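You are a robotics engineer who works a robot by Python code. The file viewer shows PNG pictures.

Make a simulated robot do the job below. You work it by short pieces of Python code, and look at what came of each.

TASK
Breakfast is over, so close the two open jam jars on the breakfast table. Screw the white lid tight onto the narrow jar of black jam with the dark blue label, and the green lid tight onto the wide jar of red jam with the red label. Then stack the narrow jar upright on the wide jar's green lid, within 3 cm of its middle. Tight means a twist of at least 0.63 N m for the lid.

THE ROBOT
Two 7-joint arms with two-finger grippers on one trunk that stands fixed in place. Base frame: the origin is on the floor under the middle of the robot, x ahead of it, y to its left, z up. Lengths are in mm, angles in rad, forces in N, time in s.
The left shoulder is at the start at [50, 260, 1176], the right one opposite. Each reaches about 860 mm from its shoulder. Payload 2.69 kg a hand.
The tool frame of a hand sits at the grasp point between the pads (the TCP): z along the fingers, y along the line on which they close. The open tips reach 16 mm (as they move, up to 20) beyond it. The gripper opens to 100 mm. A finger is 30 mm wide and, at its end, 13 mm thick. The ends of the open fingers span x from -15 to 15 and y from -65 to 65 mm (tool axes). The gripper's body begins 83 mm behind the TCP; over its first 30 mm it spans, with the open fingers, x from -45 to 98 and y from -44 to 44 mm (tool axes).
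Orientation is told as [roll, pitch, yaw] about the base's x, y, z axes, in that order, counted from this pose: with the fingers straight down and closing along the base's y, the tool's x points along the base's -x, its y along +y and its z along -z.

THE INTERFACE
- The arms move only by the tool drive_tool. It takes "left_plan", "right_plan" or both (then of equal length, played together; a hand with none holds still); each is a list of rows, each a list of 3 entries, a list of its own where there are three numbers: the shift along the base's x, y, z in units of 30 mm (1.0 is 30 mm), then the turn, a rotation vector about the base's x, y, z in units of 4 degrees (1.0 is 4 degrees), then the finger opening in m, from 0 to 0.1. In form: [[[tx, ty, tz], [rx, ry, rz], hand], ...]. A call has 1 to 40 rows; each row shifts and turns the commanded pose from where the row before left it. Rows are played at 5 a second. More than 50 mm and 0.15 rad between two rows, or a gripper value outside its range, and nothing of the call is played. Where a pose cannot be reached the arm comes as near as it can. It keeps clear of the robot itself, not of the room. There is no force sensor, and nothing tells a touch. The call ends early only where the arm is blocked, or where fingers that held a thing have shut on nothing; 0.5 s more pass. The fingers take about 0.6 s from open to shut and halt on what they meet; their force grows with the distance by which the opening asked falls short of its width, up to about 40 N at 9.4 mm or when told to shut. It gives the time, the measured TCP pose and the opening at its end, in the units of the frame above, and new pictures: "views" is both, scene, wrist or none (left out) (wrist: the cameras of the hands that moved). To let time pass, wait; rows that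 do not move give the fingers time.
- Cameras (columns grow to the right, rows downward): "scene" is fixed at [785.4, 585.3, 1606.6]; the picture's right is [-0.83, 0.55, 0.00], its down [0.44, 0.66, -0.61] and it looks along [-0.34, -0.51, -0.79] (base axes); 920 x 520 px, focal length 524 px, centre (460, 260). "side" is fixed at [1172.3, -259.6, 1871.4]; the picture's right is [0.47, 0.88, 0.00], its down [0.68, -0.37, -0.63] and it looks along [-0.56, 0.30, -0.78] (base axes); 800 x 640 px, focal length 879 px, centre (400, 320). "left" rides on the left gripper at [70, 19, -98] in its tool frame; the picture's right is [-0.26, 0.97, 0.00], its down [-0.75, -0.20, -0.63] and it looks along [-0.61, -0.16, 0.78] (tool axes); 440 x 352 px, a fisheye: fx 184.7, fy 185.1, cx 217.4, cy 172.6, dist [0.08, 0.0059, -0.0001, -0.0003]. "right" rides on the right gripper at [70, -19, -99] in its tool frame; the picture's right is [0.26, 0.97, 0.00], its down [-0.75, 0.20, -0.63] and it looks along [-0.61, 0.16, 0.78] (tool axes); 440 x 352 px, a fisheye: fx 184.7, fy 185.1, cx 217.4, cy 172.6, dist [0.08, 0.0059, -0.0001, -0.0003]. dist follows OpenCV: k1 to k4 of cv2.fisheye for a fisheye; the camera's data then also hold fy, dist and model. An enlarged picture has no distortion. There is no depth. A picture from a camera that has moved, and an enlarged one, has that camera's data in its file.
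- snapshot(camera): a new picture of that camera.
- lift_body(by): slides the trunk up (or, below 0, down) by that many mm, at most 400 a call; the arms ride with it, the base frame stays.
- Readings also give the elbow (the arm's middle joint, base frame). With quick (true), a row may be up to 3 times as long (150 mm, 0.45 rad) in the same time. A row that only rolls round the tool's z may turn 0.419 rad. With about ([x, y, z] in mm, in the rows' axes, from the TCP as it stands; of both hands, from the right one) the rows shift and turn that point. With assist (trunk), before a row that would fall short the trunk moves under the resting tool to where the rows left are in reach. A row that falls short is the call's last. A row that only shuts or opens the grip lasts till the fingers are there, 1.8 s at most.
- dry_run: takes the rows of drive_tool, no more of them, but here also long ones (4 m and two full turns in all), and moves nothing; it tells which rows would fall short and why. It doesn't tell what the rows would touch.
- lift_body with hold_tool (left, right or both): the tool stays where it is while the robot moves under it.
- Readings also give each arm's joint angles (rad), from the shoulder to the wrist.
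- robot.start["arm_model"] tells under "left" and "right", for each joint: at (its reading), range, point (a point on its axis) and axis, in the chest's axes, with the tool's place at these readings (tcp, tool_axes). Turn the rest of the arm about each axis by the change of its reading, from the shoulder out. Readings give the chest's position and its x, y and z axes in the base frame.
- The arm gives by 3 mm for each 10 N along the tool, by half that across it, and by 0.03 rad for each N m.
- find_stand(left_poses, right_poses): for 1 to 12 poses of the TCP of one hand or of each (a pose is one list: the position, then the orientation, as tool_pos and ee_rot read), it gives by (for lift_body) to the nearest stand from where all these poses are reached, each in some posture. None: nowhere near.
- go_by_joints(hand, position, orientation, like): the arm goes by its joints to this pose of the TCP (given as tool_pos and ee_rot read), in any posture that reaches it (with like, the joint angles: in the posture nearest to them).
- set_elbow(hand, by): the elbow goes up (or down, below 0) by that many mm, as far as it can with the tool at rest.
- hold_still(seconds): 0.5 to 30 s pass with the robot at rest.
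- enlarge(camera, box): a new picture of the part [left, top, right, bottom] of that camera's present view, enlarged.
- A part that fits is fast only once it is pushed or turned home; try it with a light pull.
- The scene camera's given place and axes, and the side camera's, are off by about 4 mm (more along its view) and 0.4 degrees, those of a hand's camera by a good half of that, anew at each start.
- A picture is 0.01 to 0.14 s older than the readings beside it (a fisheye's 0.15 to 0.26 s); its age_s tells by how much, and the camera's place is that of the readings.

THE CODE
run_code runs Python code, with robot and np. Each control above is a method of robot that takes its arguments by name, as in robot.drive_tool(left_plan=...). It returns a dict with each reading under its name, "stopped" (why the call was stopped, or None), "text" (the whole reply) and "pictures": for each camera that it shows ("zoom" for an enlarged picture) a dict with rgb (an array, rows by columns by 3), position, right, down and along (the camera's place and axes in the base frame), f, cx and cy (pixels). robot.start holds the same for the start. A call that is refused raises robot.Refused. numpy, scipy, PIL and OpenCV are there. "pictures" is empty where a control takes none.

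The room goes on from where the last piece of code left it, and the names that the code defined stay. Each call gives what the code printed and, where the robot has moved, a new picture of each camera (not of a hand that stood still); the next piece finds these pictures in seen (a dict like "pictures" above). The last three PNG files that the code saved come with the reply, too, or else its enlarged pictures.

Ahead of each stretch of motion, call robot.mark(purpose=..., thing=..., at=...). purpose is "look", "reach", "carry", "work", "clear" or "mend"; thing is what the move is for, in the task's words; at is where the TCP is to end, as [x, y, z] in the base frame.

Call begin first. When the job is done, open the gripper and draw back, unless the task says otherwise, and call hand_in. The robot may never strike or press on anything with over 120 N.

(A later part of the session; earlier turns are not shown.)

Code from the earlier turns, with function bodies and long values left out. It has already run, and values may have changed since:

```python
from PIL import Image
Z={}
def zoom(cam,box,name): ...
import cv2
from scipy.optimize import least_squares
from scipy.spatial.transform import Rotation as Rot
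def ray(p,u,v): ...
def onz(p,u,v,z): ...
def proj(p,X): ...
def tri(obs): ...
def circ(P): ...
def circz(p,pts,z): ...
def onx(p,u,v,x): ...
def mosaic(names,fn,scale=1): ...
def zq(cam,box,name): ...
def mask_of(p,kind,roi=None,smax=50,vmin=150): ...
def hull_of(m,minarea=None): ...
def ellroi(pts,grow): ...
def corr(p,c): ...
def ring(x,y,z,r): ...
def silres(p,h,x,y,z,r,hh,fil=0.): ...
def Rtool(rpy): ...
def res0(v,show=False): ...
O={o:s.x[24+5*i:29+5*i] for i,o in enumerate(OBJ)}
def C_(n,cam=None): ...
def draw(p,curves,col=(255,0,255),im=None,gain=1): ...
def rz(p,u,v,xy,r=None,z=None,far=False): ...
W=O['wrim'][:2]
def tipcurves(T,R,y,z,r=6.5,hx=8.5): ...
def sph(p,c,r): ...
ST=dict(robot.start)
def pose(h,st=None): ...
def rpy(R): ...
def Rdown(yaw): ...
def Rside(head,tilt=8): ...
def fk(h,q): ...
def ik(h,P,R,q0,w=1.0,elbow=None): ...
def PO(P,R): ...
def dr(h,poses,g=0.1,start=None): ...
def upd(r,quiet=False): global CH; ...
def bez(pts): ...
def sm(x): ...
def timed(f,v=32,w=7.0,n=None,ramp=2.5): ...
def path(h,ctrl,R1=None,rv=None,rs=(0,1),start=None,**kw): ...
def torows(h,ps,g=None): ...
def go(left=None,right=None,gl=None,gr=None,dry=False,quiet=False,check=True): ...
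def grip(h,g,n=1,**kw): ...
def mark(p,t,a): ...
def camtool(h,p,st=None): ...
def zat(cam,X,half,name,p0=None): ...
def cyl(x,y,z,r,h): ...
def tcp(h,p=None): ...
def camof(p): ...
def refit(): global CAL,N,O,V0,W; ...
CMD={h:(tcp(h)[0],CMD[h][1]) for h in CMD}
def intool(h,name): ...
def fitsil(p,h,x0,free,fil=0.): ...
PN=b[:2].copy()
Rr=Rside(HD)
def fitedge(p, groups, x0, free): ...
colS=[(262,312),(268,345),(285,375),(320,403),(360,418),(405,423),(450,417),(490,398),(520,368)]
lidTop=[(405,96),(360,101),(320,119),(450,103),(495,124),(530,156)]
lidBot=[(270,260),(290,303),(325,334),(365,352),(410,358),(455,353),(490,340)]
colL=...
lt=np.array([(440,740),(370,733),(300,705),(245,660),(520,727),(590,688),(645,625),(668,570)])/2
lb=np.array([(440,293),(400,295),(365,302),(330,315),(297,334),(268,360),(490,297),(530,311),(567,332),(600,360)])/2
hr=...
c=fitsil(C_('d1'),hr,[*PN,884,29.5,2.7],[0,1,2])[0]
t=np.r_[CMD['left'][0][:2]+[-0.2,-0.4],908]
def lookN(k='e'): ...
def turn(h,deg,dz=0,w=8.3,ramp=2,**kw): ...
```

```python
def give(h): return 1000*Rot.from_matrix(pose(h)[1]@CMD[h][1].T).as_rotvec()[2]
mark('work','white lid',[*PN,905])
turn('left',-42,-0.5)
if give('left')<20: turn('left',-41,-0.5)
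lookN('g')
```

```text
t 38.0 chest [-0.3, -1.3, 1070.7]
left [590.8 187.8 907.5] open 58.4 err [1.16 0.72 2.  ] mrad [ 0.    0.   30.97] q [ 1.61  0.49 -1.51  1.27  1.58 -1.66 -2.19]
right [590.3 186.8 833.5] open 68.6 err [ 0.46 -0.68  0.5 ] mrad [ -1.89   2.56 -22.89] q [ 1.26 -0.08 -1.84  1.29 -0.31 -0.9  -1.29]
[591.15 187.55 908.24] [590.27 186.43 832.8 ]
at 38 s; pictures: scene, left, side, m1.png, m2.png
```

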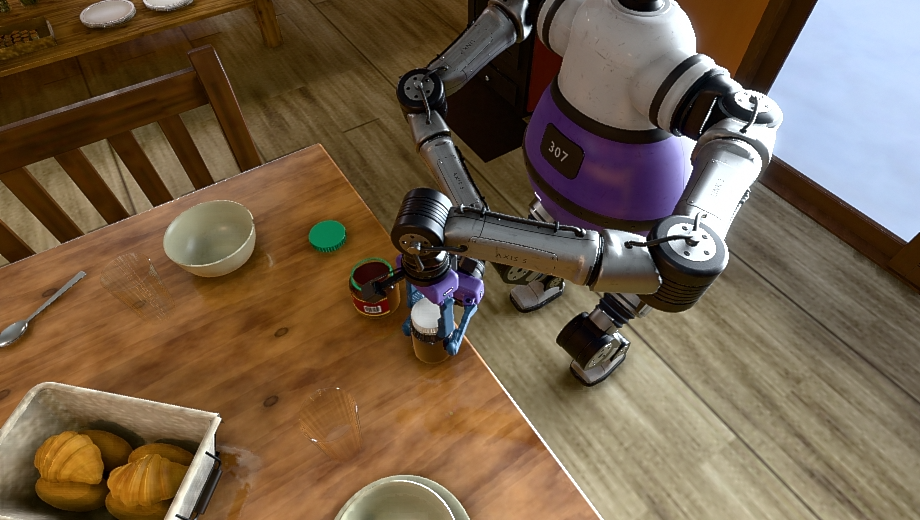

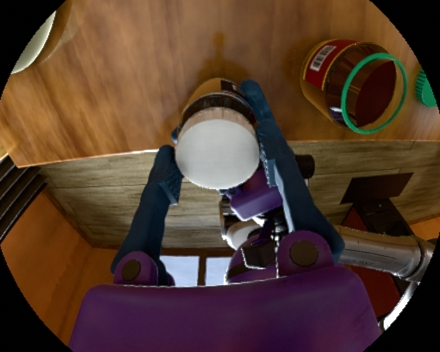

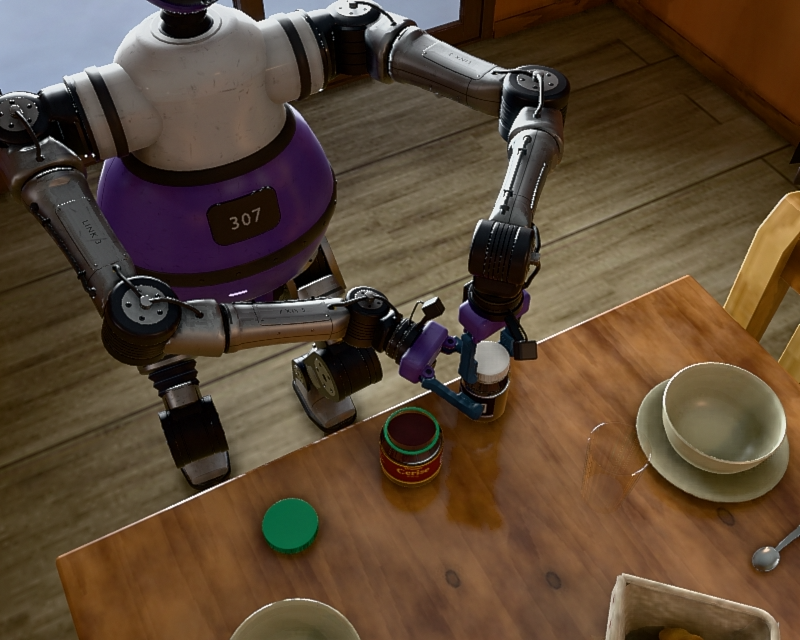

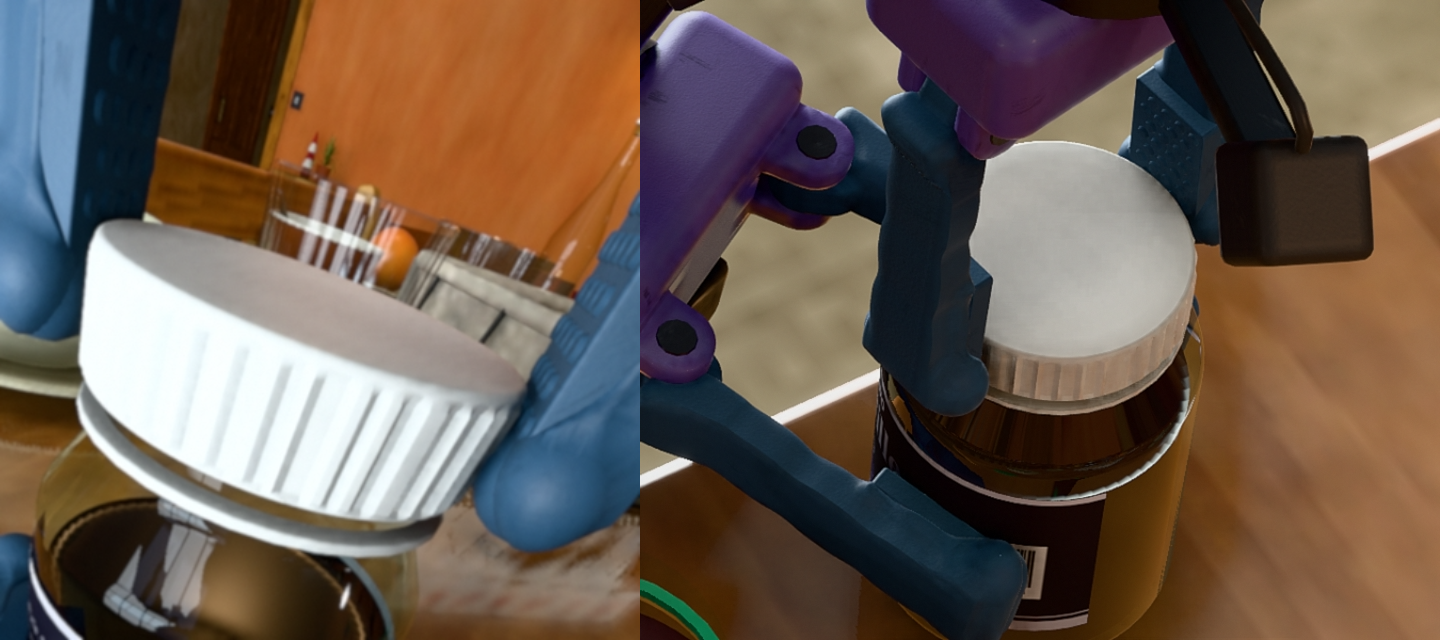

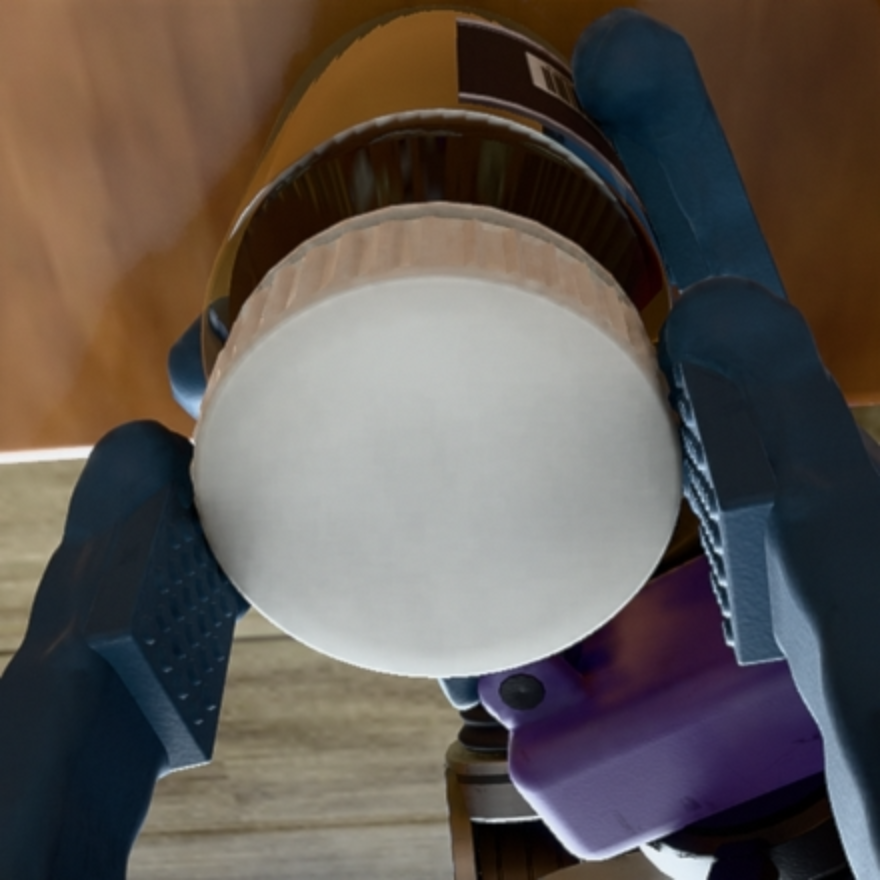

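```python
mark('work','white lid',[*PN,905.5])
turn('left',-10,0,w=5,ramp=1)
for h in ('left','right'): print(h,1000*Rot.from_matrix(tcp(h)[1]@CMD[h][1].T).as_rotvec())
lookN('h')
```

```text
t 39.0 chest [-0.2, -1.1, 1070.7]
left [591.  188.  907.2] open 58.4 err [1.36 0.92 1.7 ] mrad [ 0.98 -4.01 60.5 ] q [ 1.61  0.49 -1.5   1.27  1.57 -1.66 -2.33]
right [590.2 186.9 833.4] open 68.6 err [ 0.36 -0.58  0.4 ] mrad [ -1.83   1.43 -46.85] q [ 1.25 -0.09 -1.84  1.29 -0.3  -0.93 -1.29]
left [ 3.28 -1.83 62.95]
right [ -0.19   0.57 -47.31]
[591.37 188.86 907.24] [590.23 187.95 834.24]
at 39 s; pictures: scene, left, side, m1.png, m2.png
```

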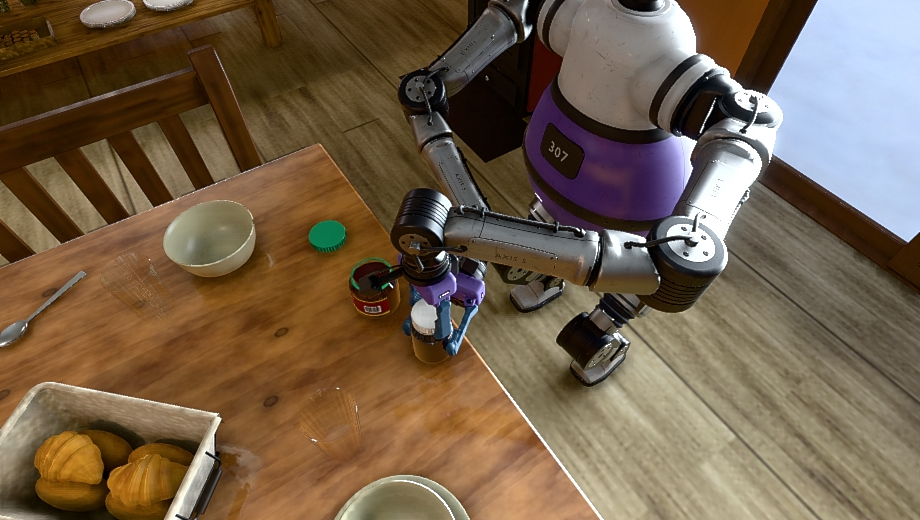

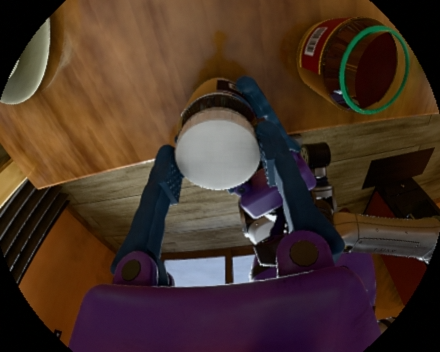

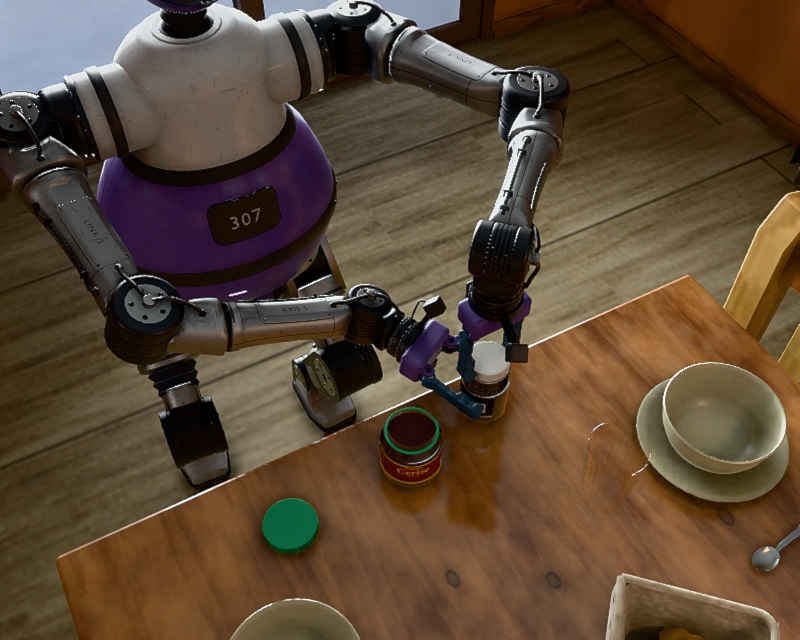

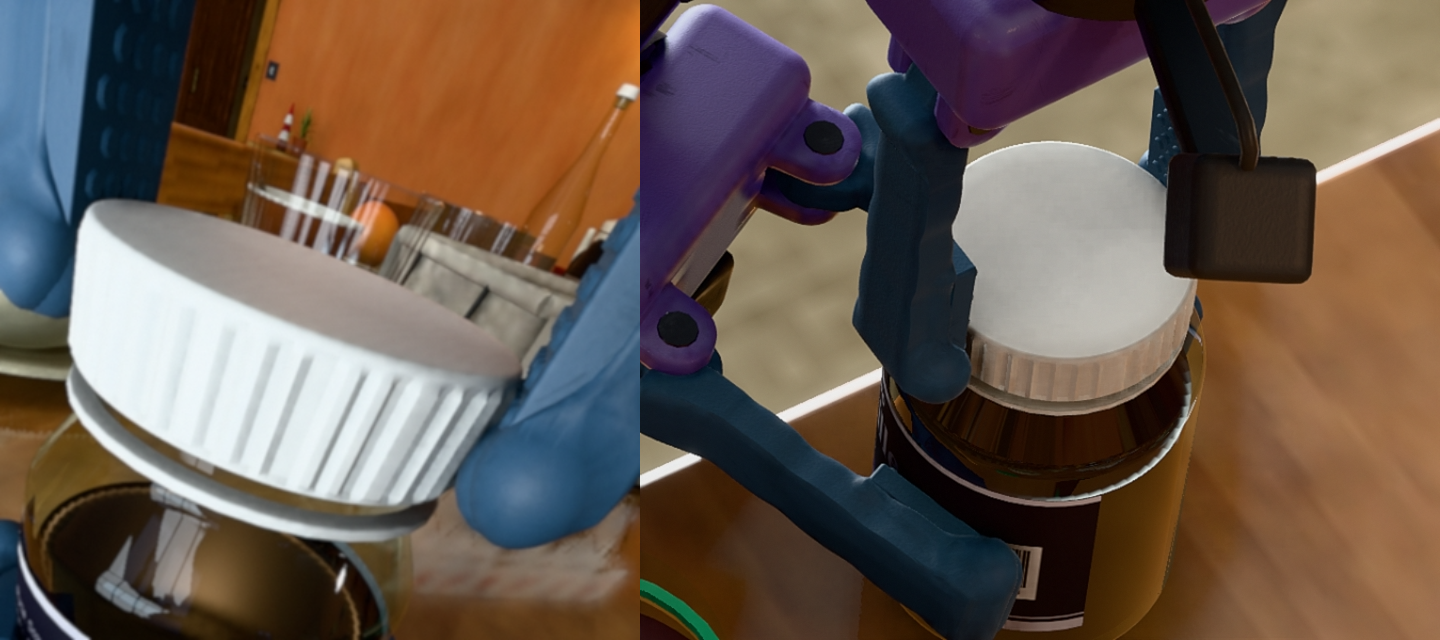

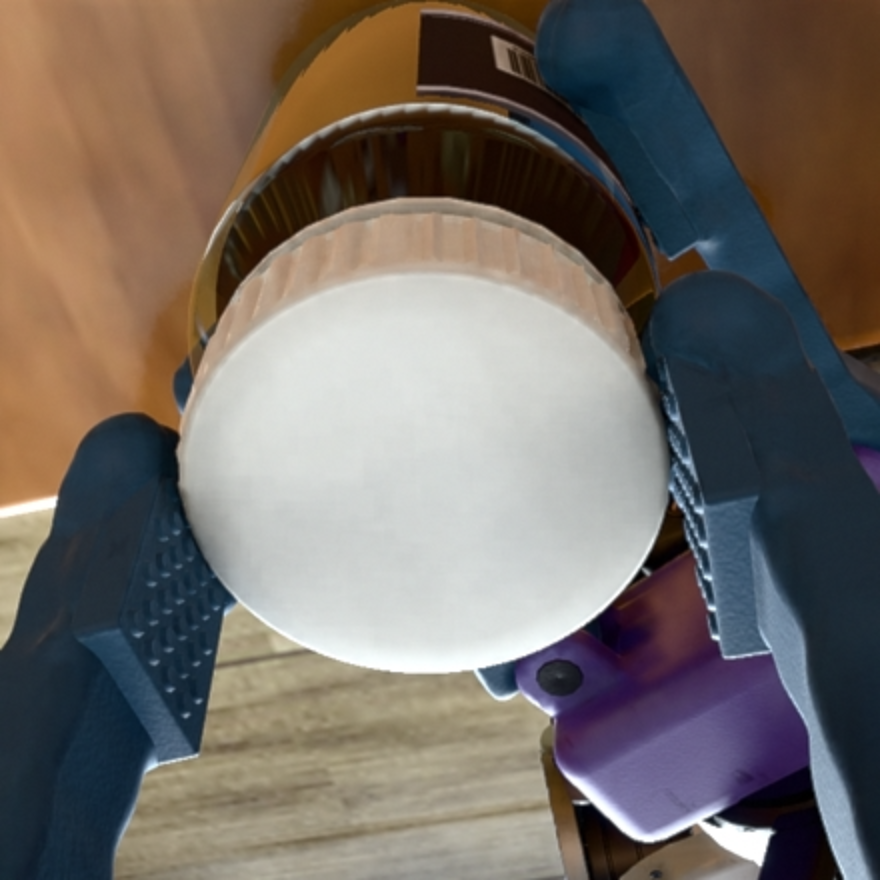

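```python
def handpts(h,g=0.1):
    pts=[]
    yo=g*500+15;yi=g*500
    for sy in (-1,1):
        for x in (-15,0,15):
            for t in np.linspace(0,1,6):
                pts+=[[x,sy*(yo+(52-yo)*t),18-95*t],[x,sy*(yi+(25-yi)*t),18-85*t]]
        for x in (-24,24):
            for z in (-83,-120): pts+=[[x,sy*53,z],[x,sy*20,z]]
        for z in (-80,-120): pts.append([-45,sy*18,z])
    s=1 if h=='left' else -1
    for x in (60,98):
        for y in (0,44):
            for z in (-83,-125): pts.append([x,s*y,z])
    for z in (-150,-205,-250):
        for a in range(8): pts.append([50*np.cos(a*np.pi/4),50*np.sin(a*np.pi/4),z])
    return np.array(pts,float)
def clear(h,ps,obs,g=0.1):
    out={}
    for n,(x,y,r,top) in obs.items():
        m=[]
        for p,R in ps:
            X=p+handpts(h,g)@R.T;dr_=np.hypot(X[:,0]-x,X[:,1]-y)-r;dz=X[:,2]-top
            m.append(np.min(np.where((dr_>0)&(dz>0),np.hypot(dr_,dz),np.maximum(dr_,dz))))
        print(n,np.round(m).astype(int))
    m=[]
    for p,R in ps:
        X=p+handpts(h,g)@R.T;m.append(np.min(np.maximum(533-X[:,0],X[:,2]-789)))
    print('table',np.round(m).astype(int))
GL=O['glid'][:2].copy()
OBS={'narrow':(591,188,35.5,901),'wide':(*W,43,884),'bowlR':(830,-220,88,865),'glassL':(794,256,41,911)}
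P0=CMD['right'][0];zr=Rr[:,2]
psR=path('right',[P0-90*zr,P0-170*zr,[440,40,900],[480,-120,950],[*GL,950],[*GL,900],[*GL,850]],Rdown(195),rs=(0.12,0.85),v=36,w=7.5)
for p,R in psR: print(p,R[:,2])
clear('right',psR,OBS);go(right=psR,gr=0.1,dry=True)
Rl=Rside(-8);zl=Rl[:,2];GW=np.r_[W,831.];P1=CMD['left'][0]
psL=path('left',[P1+[0,0,50],P1+[0,0,90],[500,150,960],GW-190*zl+[0,0,10],GW-140*zl,GW-75*zl],Rl,rs=(0.12,0.85),v=36,w=7.5)
for p,R in psL: print(p,R[:,2])
clear('left',psL,OBS);go(left=psL,gl=0.1,dry=True)
```

```text
[584.01 183.84 833.97] [ 0.84  0.52 -0.14]
[566.62 172.8  836.97] [ 0.84  0.52 -0.14]
[538.56 153.29 842.88] [ 0.84  0.52 -0.14]
[513.31 130.91 850.81] [ 0.84  0.52 -0.16]
[493.7  104.39 861.26] [ 0.83  0.5  -0.23]
[482.78  75.57 873.  ] [ 0.81  0.47 -0.35]
[480.09  49.78 883.33] [ 0.77  0.44 -0.46]
[482.47  25.68 892.58] [ 0.72  0.4  -0.56]
[488.66   2.61 900.89] [ 0.66  0.35 -0.66]
[498.09 -19.66 908.23] [ 0.59  0.3  -0.75]
[510.47 -41.18 914.47] [ 0.5   0.25 -0.83]
[525.71 -61.93 919.39] [ 0.41  0.2  -0.89]
[543.88 -81.85 922.56] [ 0.31  0.15 -0.94]
[ 565.39 -100.86  923.19] [ 0.2   0.09 -0.97]
[ 591.52 -119.03  919.19] [ 0.09  0.04 -0.99]
[ 619.69 -133.45  905.6 ] [ 0.01  0.   -1.  ]
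[ 637.87 -139.64  877.57] [ 0. -0. -1.]
[ 640.22 -140.13  856.94] [ 0. -0. -1.]
[ 640.26 -140.14  850.  ] [ 0. -0. -1.]
narrow [ 10  15  29  52  74  92 105 114 124 134 146 158 172 187 204 221 229 230 230]
wide [35 32 27 29 39 52 63 74 84 89 81 75 69 66 68 74 80 80 80]
bowlR [320 320 319 317 311 300 286 271 254 237 218 198 177 154 127  96  74  72  72]
glassL [155 176 210 243 275 300 311 318 321 324 326 327 328 320 311 304 299 296 296]
table [ 12  29  37  44  53  62  70  78  85  92  99 104 109 111 110  98  71  50  43]
19 rows every row is in reach
[589.62 187.07 912.24] [ 0.  0. -1.]
[588.23 186.44 932.37] [ 0.  0. -1.]
[575.96 179.98 954.05] [ 0.08 -0.01 -1.  ]
[564.15 172.92 957.03] [ 0.2  -0.02 -0.98]
[552.91 165.54 955.37] [ 0.32 -0.03 -0.95]
[542.04 157.74 951.15] [ 0.43 -0.04 -0.9 ]
[531.59 149.53 945.13] [ 0.54 -0.06 -0.84]
[521.66 140.91 937.65] [ 0.64 -0.07 -0.77]
[512.43 131.87 928.9 ] [ 0.73 -0.08 -0.68]
[504.13 122.39 918.97] [ 0.8  -0.1  -0.59]
[497.1  112.4  907.85] [ 0.87 -0.11 -0.49]
[491.98 101.74 895.36] [ 0.92 -0.12 -0.38]
[490.24  89.92 880.82] [ 0.96 -0.13 -0.26]
[499.28  74.57 860.89] [ 0.98 -0.14 -0.15]
[527.26  63.89 846.48] [ 0.98 -0.14 -0.14]
[546.77  60.59 842.43] [ 0.98 -0.14 -0.14]
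[553.37  59.66 841.44] [ 0.98 -0.14 -0.14]
narrow [13 19 36 38 36 33 30 28 28 28 31 38 44 46 36 32 32]
wide [35 45 62 67 69 69 69 70 71 74 76 78 80 75 52 36 31]
bowlR [324 327 332 333 334 334 334 333 332 331 329 326 320 305 276 258 252]
glassL [122 137 160 171 181 190 200 209 219 229 238 246 252 251 230 215 210]
table [105 125 146 147 144 138 132 124 115 106  96  85  72  54  40  36  35]
17 rows left hand would fall short: row 12, 13, 14, 15, 16, 17 (row 12: the arm would meet the other arm; short by 6.0 mm and 0.052 rad; the last pose is in reach with the trunk moved by -100.0 mm; with assist the robot looks for a place from which the rows are in reach)
at 39 s; pictures: scene, side
```

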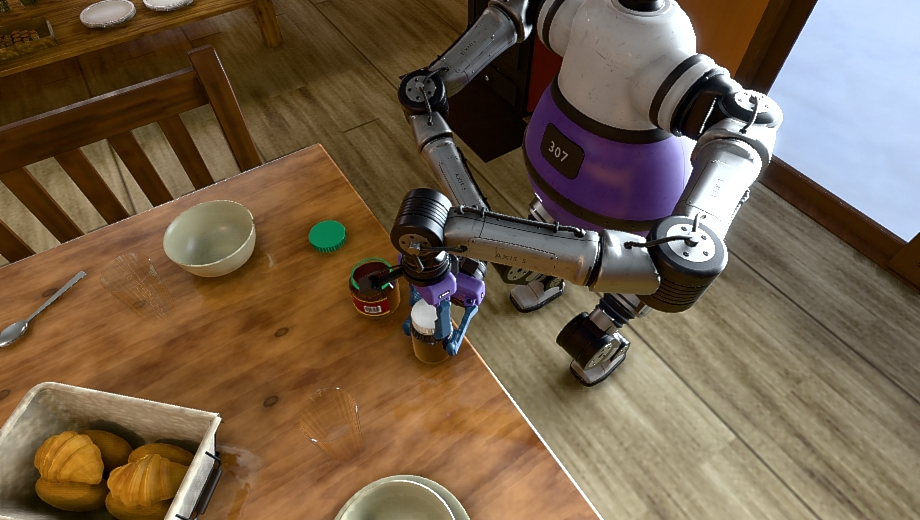

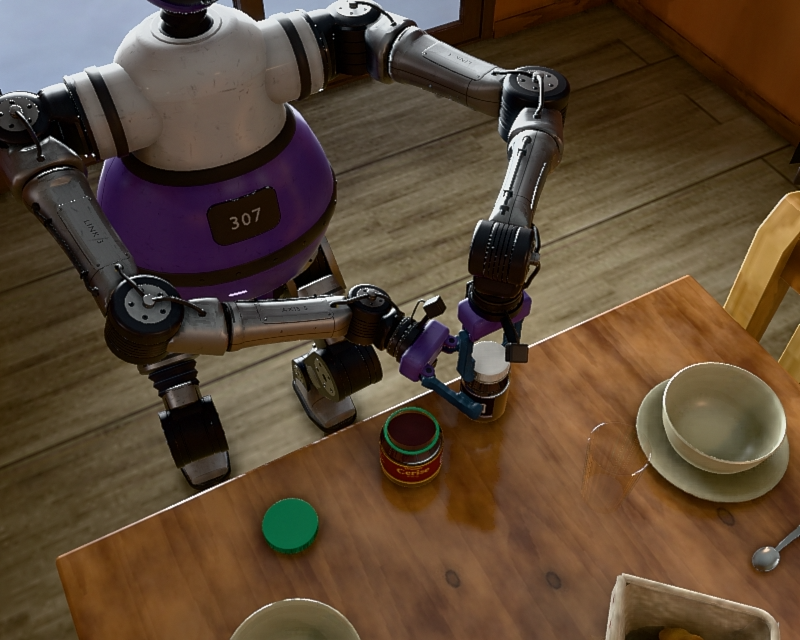

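```python
mark('clear','white lid',CMD['left'][0])
grip('left',0.1,quiet=True)
mark('clear','narrow jar of black jam',CMD['right'][0])
grip('right',0.1)
mark('reach','green lid',[*GL,810])
go(right=psR,gr=[0.1]*8+[0.092])
p=zat('right',O['glid'][:3],55,'i1');Image.fromarray(cv2.resize(draw(p,cyl(*O['glid'])),None,fx=2,fy=2)).save('m1.png')
hg=hull_of(mask_of(Z['i1'],'g'))
a,e=fitsil(intool('right','i1'),hg,[0,0,-49,36.8,14],[0,1,2],.8);print('lid in tool',a,e,tcp('right')[0])
print(fitsil(intool('right','i1'),hg,[0,0,-49,36.8,14],[0,1,2,4],.8))
off=Rot.from_euler('z',195,degrees=True).apply(a[:3]);print(off)
```

```text
t 40.6 chest [0.1, -1.0, 1070.7]
left [591.8 188.3 904.1] open 100.1 err [ 2.16  1.22 -1.4 ] mrad [ 1.89 -3.07 -0.68] q [ 1.6   0.49 -1.5   1.27  1.57 -1.66 -2.4 ]
right [591.6 186.  833.6] open 99.8 err [ 1.76 -1.48  0.6 ] mrad [-0.8  -0.3  -2.85] q [ 1.26 -0.07 -1.84  1.29 -0.32 -0.88 -1.28]
t 44.8 chest [0.6, 0.8, 1069.7]
left [591.7 188.3 904.2] open 100.1 err [ 2.06  1.22 -1.3 ] mrad [ 1.89 -3.07 -0.68] q [ 1.61  0.49 -1.5   1.27  1.57 -1.66 -2.4 ]
right [ 639.5 -141.8  850.4] open 91.9 err [-0.76 -1.66  0.4 ] mrad [0.45 2.19 2.79] q [ 1.59  0.25 -1.66  0.91  1.64 -1.51 -2.75]
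lid in tool [ -1.33   0.08 -49.27  36.8   14.  ] 0.7632530721248566 [ 638.2  -141.8   849.11]
(array([ -1.83,  -0.1 , -48.78,  36.8 ,  10.63]), np.float64(0.47116614145447727))
[  1.3    0.26 -49.27]
at 45 s; pictures: scene, right, left, side, m1.png
```

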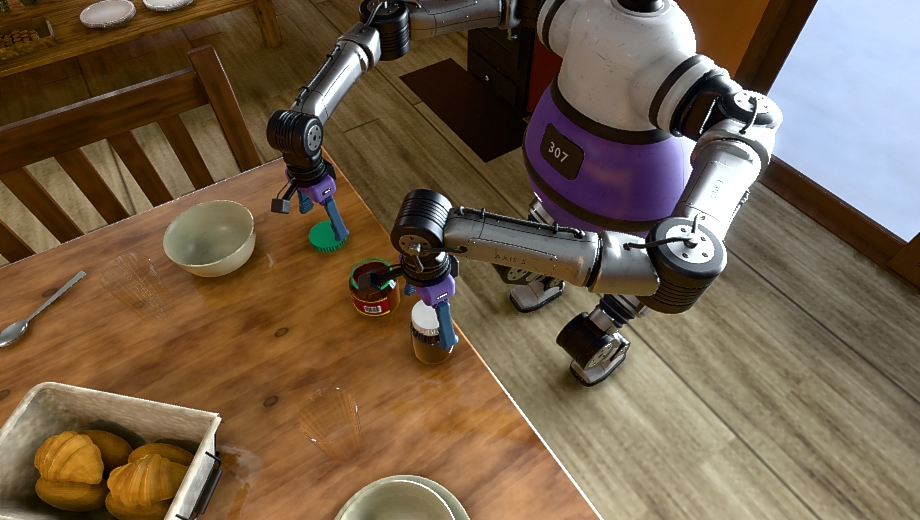

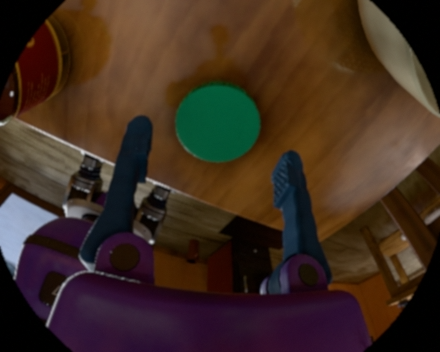

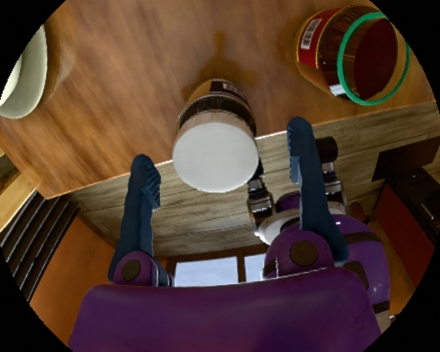

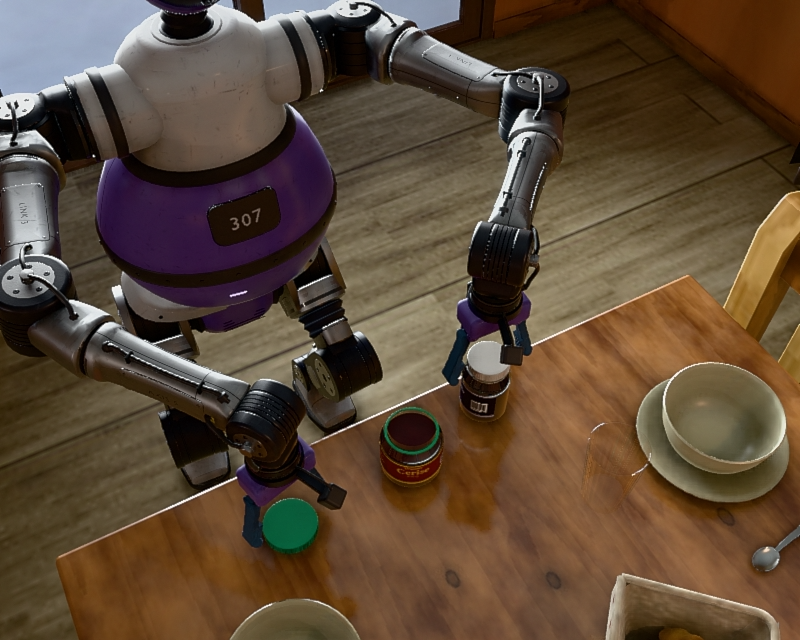

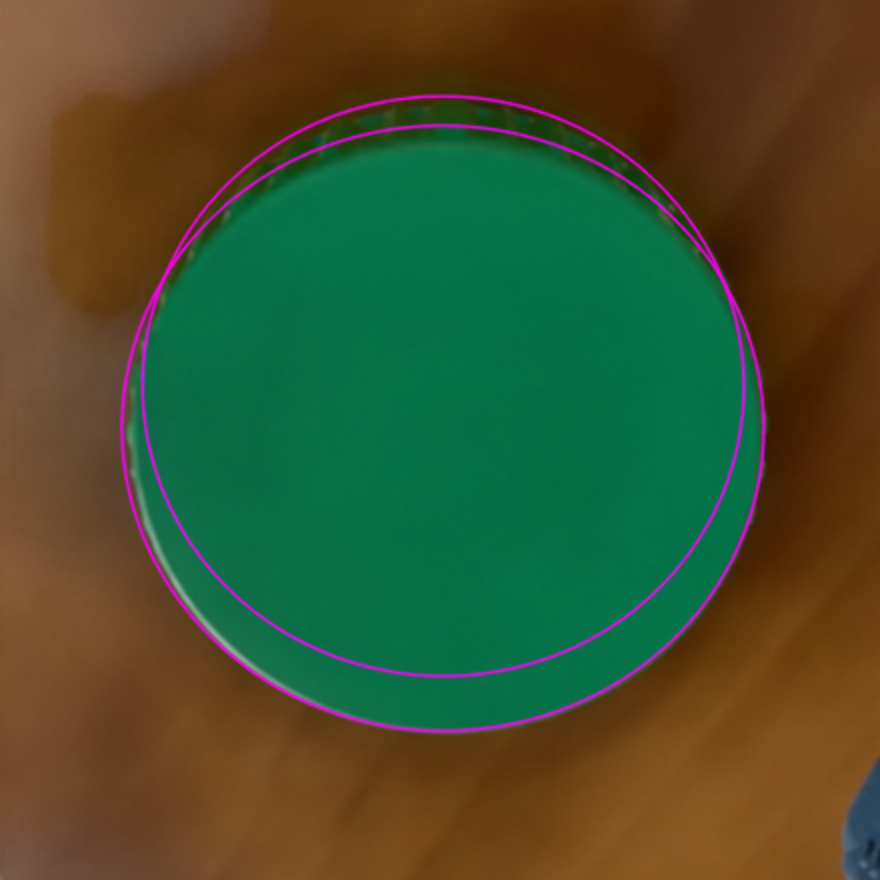

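```python
tgt=np.r_[CMD['right'][0][:2]+off[:2],808.3]
mark('reach','green lid',tgt)
go(right=path('right',[tgt],v=18),quiet=True)
grip('right',0.058)
assert 69<ST['right_opening']<77
mark('reach','wide jar of red jam',GW)
go(left=psL,gl=0.1)
p=zat('right',O['glid'][:3],75,'j1');a1=p['rgb']
hg=hull_of(mask_of(Z['j1'],'g'))
print('lid in tool',fitsil(intool('right','j1'),hg,[0,0,-7,36.8,13.2],[0,1,2],.8),tcp('right')[0])
p=zat('left',[*W,840],75,'j2');Image.fromarray(cv2.resize(np.hstack([a1,draw(p,[ring(*W,869.9,36.5),ring(*W,789,43),ring(*W,883,34)])]),None,fx=1.7,fy=1.7)).save('m1.png')
print('collar',fitsil(C_('j2'),hull_of(mask_of(Z['j2'],'g')),O['wrim'],[0,1,2]),tcp('left')[0])
```

```text
t 46.9 chest [-0.4, -0.5, 1072.5]
left [591.5 188.3 904.3] open 100.1 err [ 1.86  1.22 -1.2 ] mrad [ 1.89 -3.07 -0.68] q [ 1.6   0.49 -1.5   1.27  1.57 -1.65 -2.4 ]
right [ 639.9 -140.5  808.6] open 73.4 err [-1.66 -0.63  0.3 ] mrad [-0.97 -0.26  2.79] q [ 1.52  0.23 -1.7   0.87  1.62 -1.44 -2.76]
t 50.8 chest [-0.9, -0.4, 1068.8]
left [554.8  58.6 841. ] open 100.1 err [ 1.43 -1.06 -0.44] mrad [-1.62 -0.62  2.14] q [ 1.3   0.45 -1.92  1.93 -0.32 -1.42 -1.26]
right [ 639.9 -140.5  808.6] open 73.4 err [-1.66 -0.63  0.3 ] mrad [-0.97 -0.26  2.79] q [ 1.53  0.23 -1.69  0.88  1.62 -1.44 -2.76]
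lid in tool (array([ 1.06,  0.14, -5.86, 36.8 , 13.2 ]), np.float64(0.5308339444943542)) [ 639.31 -139.92  809.9 ]
collar (array([630.28,  48.53, 871.06,  36.53,   1.33]), np.float64(4.410919279046545)) [554.58  59.35 841.23]
at 51 s; pictures: scene, right, left, side, m1.png
```

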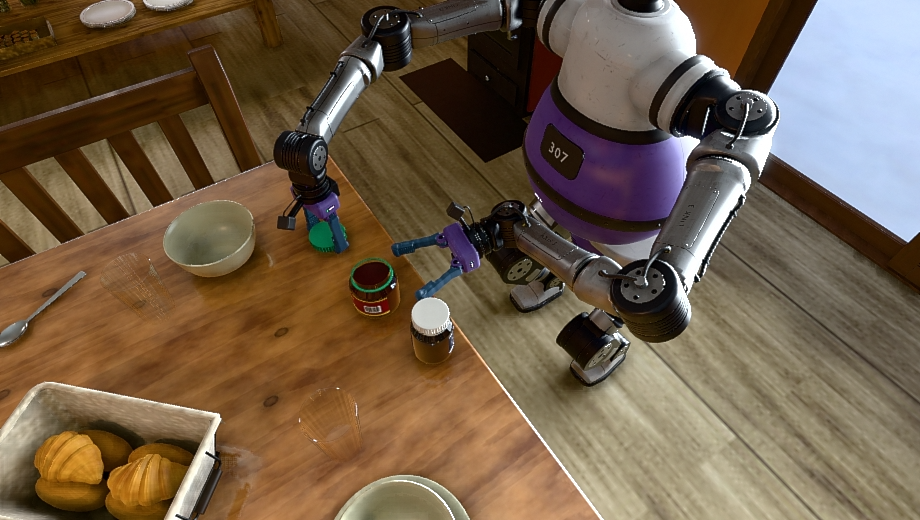

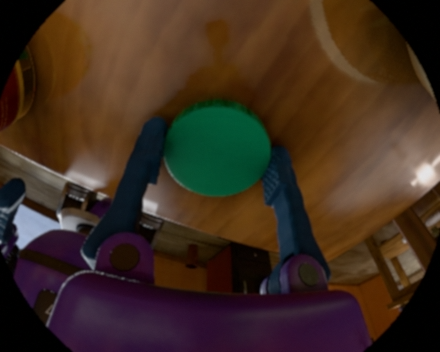

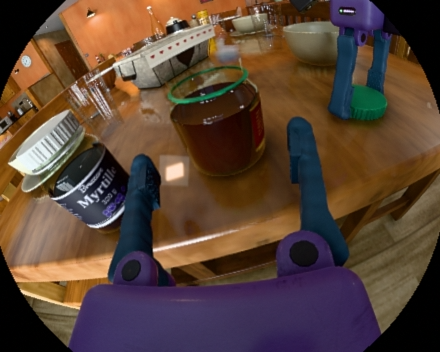

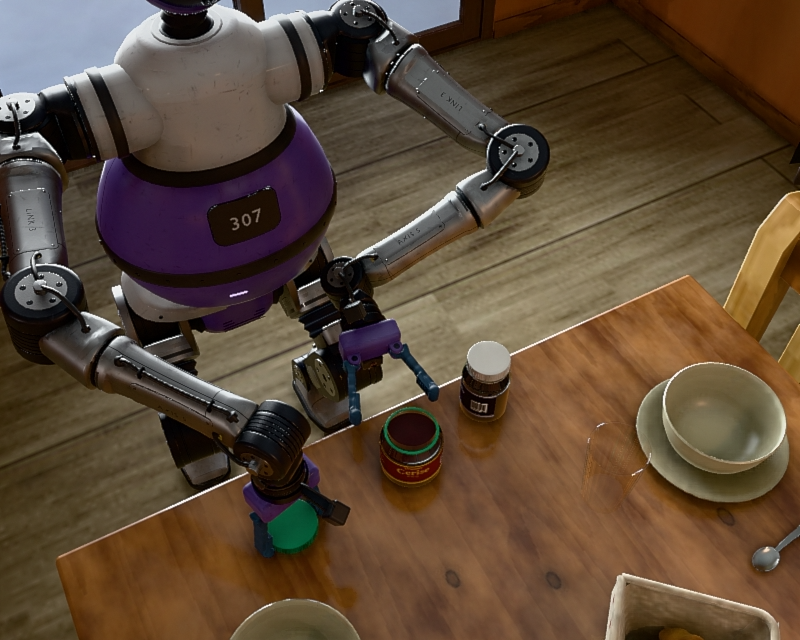

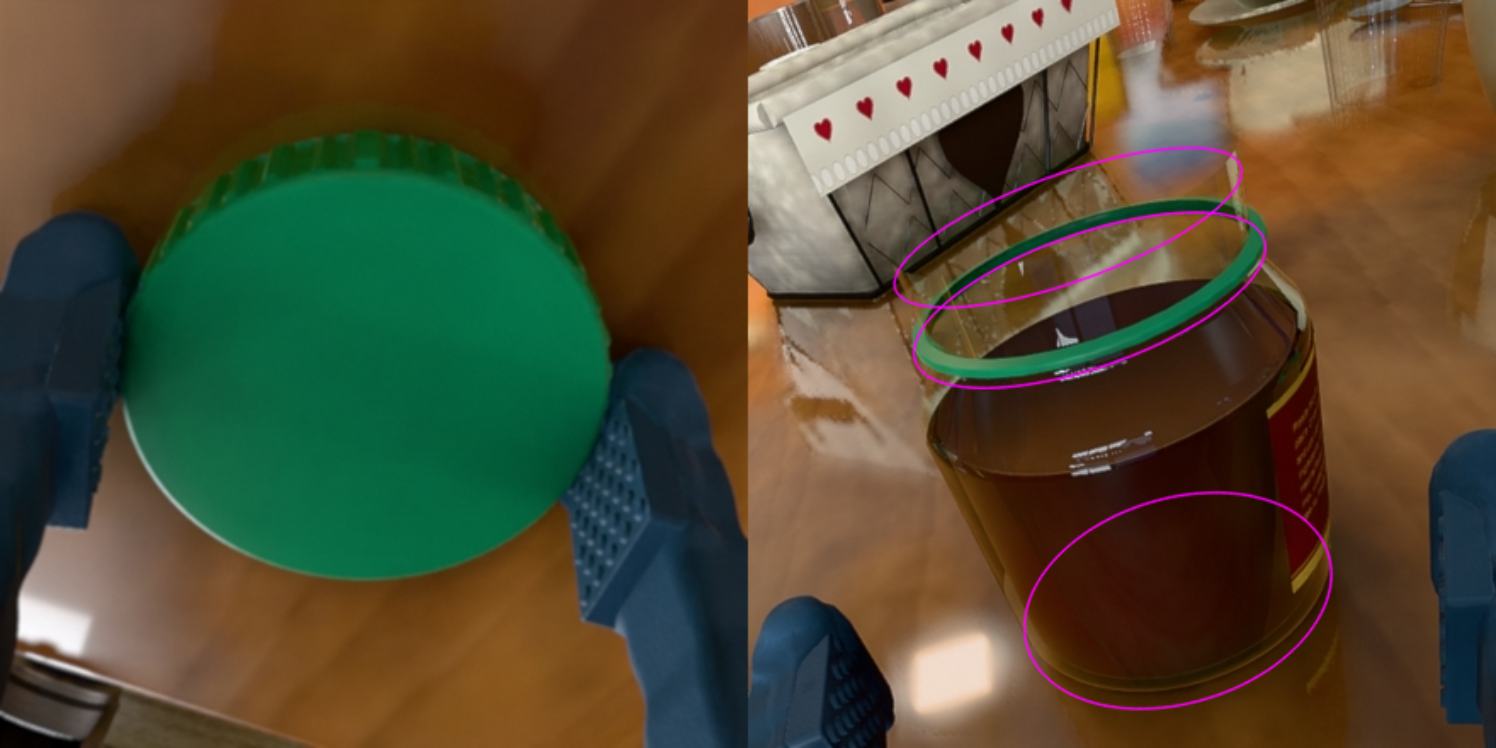

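```python
for xy in [tuple(W),(610,35),(602,30),(596,25)]:
    print(xy,dr('right',[([*GL,900],Rdown(197)),([*xy,935],Rdown(205)),([*xy,892],Rdown(205)),([*xy,892],Rdown(50)),([*xy,890],Rdown(-110))],g=0.058))
    print(ik('right',np.array([*xy,895]),Rdown(205),np.array(ST['right_joint angles']),elbow=1070))
```

```text
(np.float64(626.9143411777212), np.float64(49.32177446068196)) right hand would fall short: row 2, 3, 4, 5 (row 2: joint 2, 7 at its end (1 is at the shoulder); short by 15.0 mm and 0.017 rad; no clear posture reaches the last pose from here; it does with the tool turned by [0.105, -0.244, 0.0] rad about the base axes; with assist the robot looks for a place from which the rows are in reach)
(array([ 1.62, -0.4 , -1.54,  0.18,  1.57, -1.61, -2.99]), np.float64(3.675075183071792))
(610, 35) every row is in reach
(array([ 1.57, -0.2 , -1.4 ,  0.59,  1.43, -1.66, -2.8 ]), np.float64(0.012438502433285053))
(602, 30) every row is in reach
(array([ 1.57, -0.14, -1.42,  0.7 ,  1.46, -1.67, -2.74]), np.float64(0.007270348626178656))
(596, 25) every row is in reach
(array([ 1.57, -0.1 , -1.44,  0.78,  1.48, -1.67, -2.7 ]), np.float64(0.0050492360756038))
at 51 s; pictures: scene, side
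```

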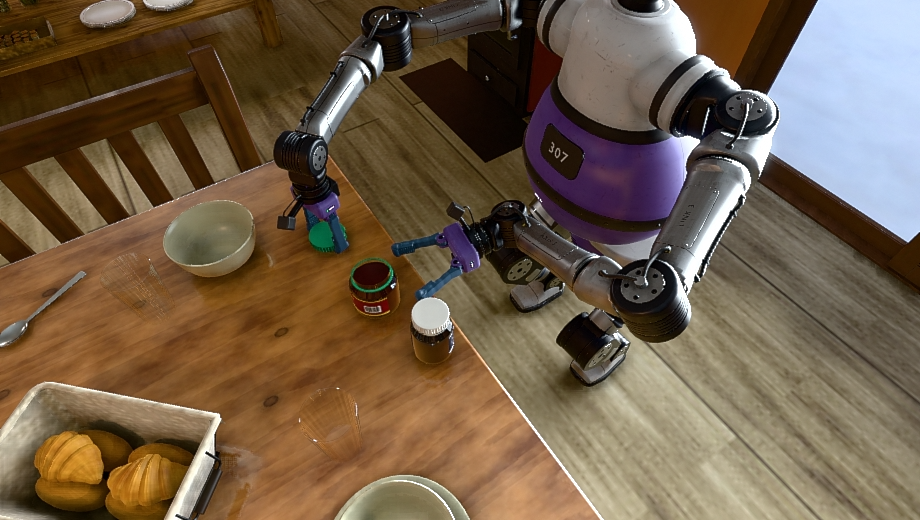

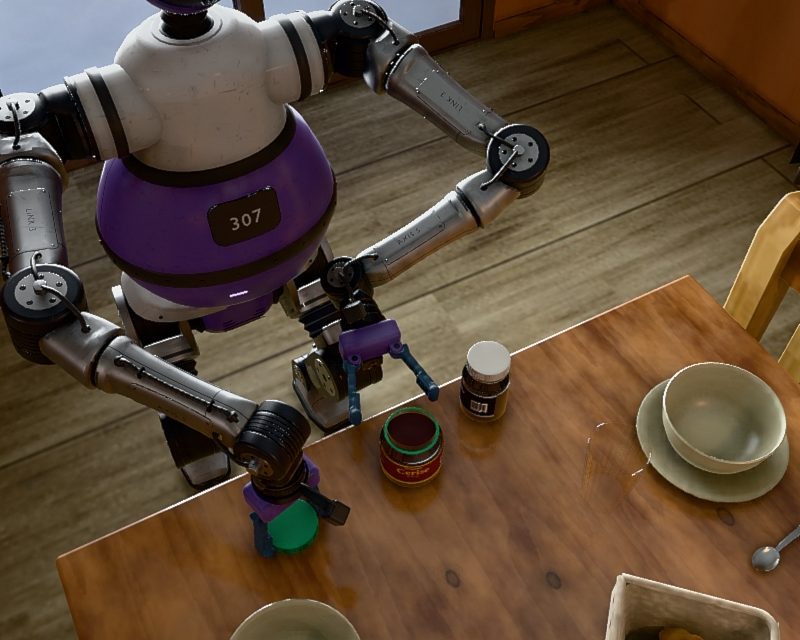

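```python
hl=np.array([np.cos(np.radians(-8)),np.sin(np.radians(-8))])
t=np.r_[W-3.5*hl+[0,0.3],831]
mark('reach','wide jar of red jam',t)
go(left=path('left',[t],v=22),quiet=True)
grip('left',0.07)
assert 81<ST['left_opening']<91
W2=np.array([602.,30.]);t2=t+np.r_[W2-W,-0.3]
mark('carry','wide jar of red jam',t2)
go(left=path('left',[t+[0,0,10],t2+[0,0,10],t2],v=10))
p=zat('side',[*W2,850],50,'k1');Image.fromarray(draw(p,[ring(*W2,870,36.5)])).save('m1.png')
b,e=fitsil(C_('k1'),hull_of(mask_of(Z['k1'],'g',[200,80,600,480])),O['wrim'],[0,1]);print('collar',b,e)
```

```text
t 53.0 chest [-0.9, -0.5, 1068.8]
left [624.5  50.  829.2] open 89.3 err [ 1.05 -0.11 -1.8 ] mrad [-1.08 -0.69 -0.9 ] q [ 1.3   0.38 -1.88  1.67 -0.29 -1.22 -1.23]
right [ 639.9 -140.5  808.6] open 73.4 err [-1.66 -0.63  0.3 ] mrad [-0.97 -0.26  2.79] q [ 1.53  0.23 -1.69  0.88  1.62 -1.44 -2.76]
t 54.6 chest [-0.5, -0.4, 1069.3]
left [600.7  30.5 830.4] open 89.3 err [ 2.17 -0.29 -0.3 ] mrad [-1.76 -0.61  5.15] q [ 1.29  0.34 -1.89  1.72 -0.29 -1.31 -1.24]
right [ 639.9 -140.5  808.6] open 73.4 err [-1.66 -0.63  0.3 ] mrad [-0.97 -0.26  2.79] q [ 1.53  0.23 -1.69  0.88  1.62 -1.44 -2.76]
collar [601.86  29.41 869.91  36.53   1.33] 0.25404722269404323
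at 55 s; pictures: scene, left, side, m1.png
```

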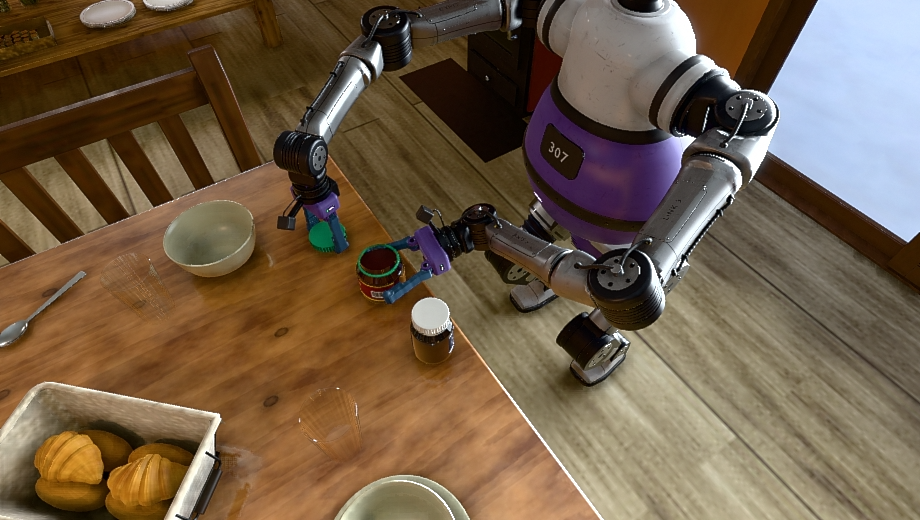

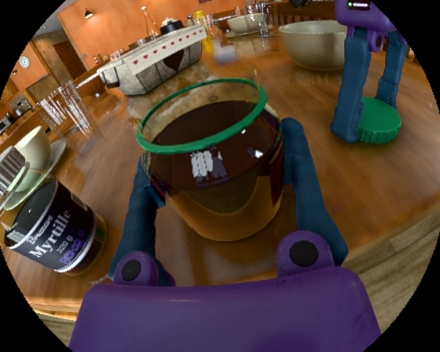

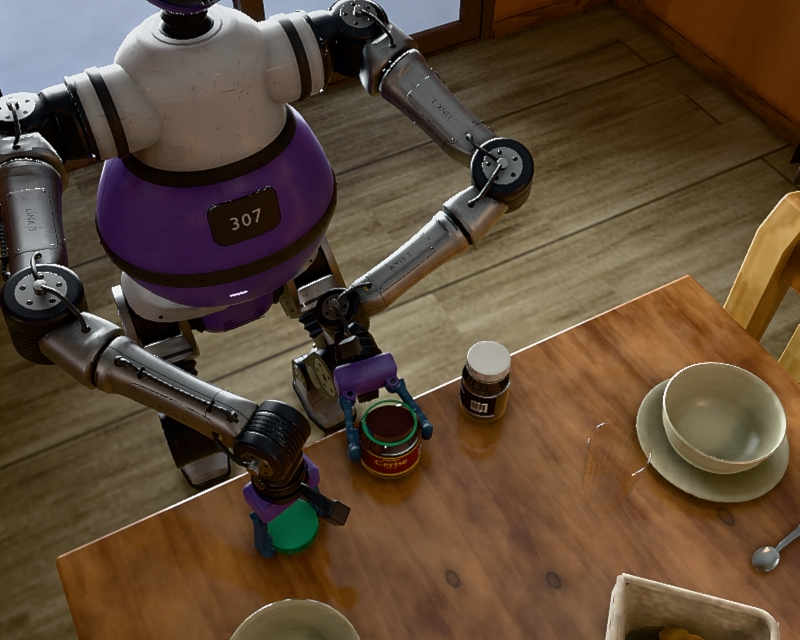

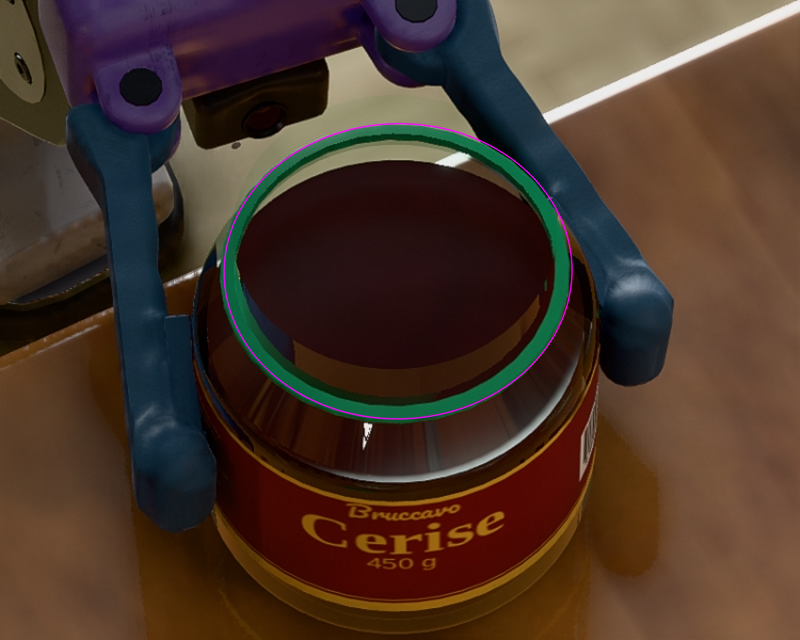

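```python
W2=np.array([602.4,29.1]);t=W2+[2.2,1.3]
mark('carry','green lid',[*W2,894])
P0=CMD['right'][0]
ps=path('right',[[*P0[:2],880],[*(P0[:2]*.8+t*.2),945],[*t,945],[*t,912]],Rdown(210),rs=(0.3,0.95),v=30)
for p,_ in ps: print(p,np.linalg.norm(p[:2]-W2).round())
go(right=ps)
def lookW(k):
    p=zat('left',[*W2,876],85,k+'1');a=cv2.resize(p['rgb'],(640,640))
    p=zat('side',[*W2,865],52,k+'3');Image.fromarray(np.hstack([a,p['rgb']])).save('m1.png')
    p=zat('right',[*W2,876],80,k+'2');a=cv2.resize(p['rgb'],(700,700))
    p=zat('scene',[*W2,865],45,k+'4');Image.fromarray(np.hstack([a,cv2.resize(p['rgb'][:,200:720],(700,700))])).save('m2.png')
    print(tcp('left')[0],tcp('right')[0])
lookW('l')
```

```text
[ 641.54 -139.78  814.2 ] 173.0
[ 641.22 -138.3   831.83] 172.0
[ 639.61 -130.87  860.26] 164.0
[ 636.44 -116.27  885.58] 149.0
[631.89 -95.3  905.69] 128.0
[626.41 -70.06 919.82] 102.0
[620.42 -42.48 928.27] 74.0
[614.2  -13.84 931.18] 45.0
[608.03  14.6  927.12] 16.0
[604.95  28.8  917.59] 3.0
[604.6  30.4 912. ] 3.0
t 57.3 chest [-0.2, -0.9, 1069.5]
left [600.8  30.3 830.4] open 89.3 err [ 2.27 -0.49 -0.3 ] mrad [-1.07 -0.69  2.1 ] q [ 1.29  0.34 -1.89  1.72 -0.29 -1.31 -1.24]
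right [603.   29.3 911.6] open 73.4 err [-1.6 -1.1 -0.4] mrad [-1.86  1.23 -2.01] q [ 1.68 -0.15 -1.64  0.67  1.71 -1.6  -2.84]
[599.09  29.72 831.24] [602.58  29.79 910.41]
at 57 s; pictures: scene, right, side, m1.png, m2.png
```

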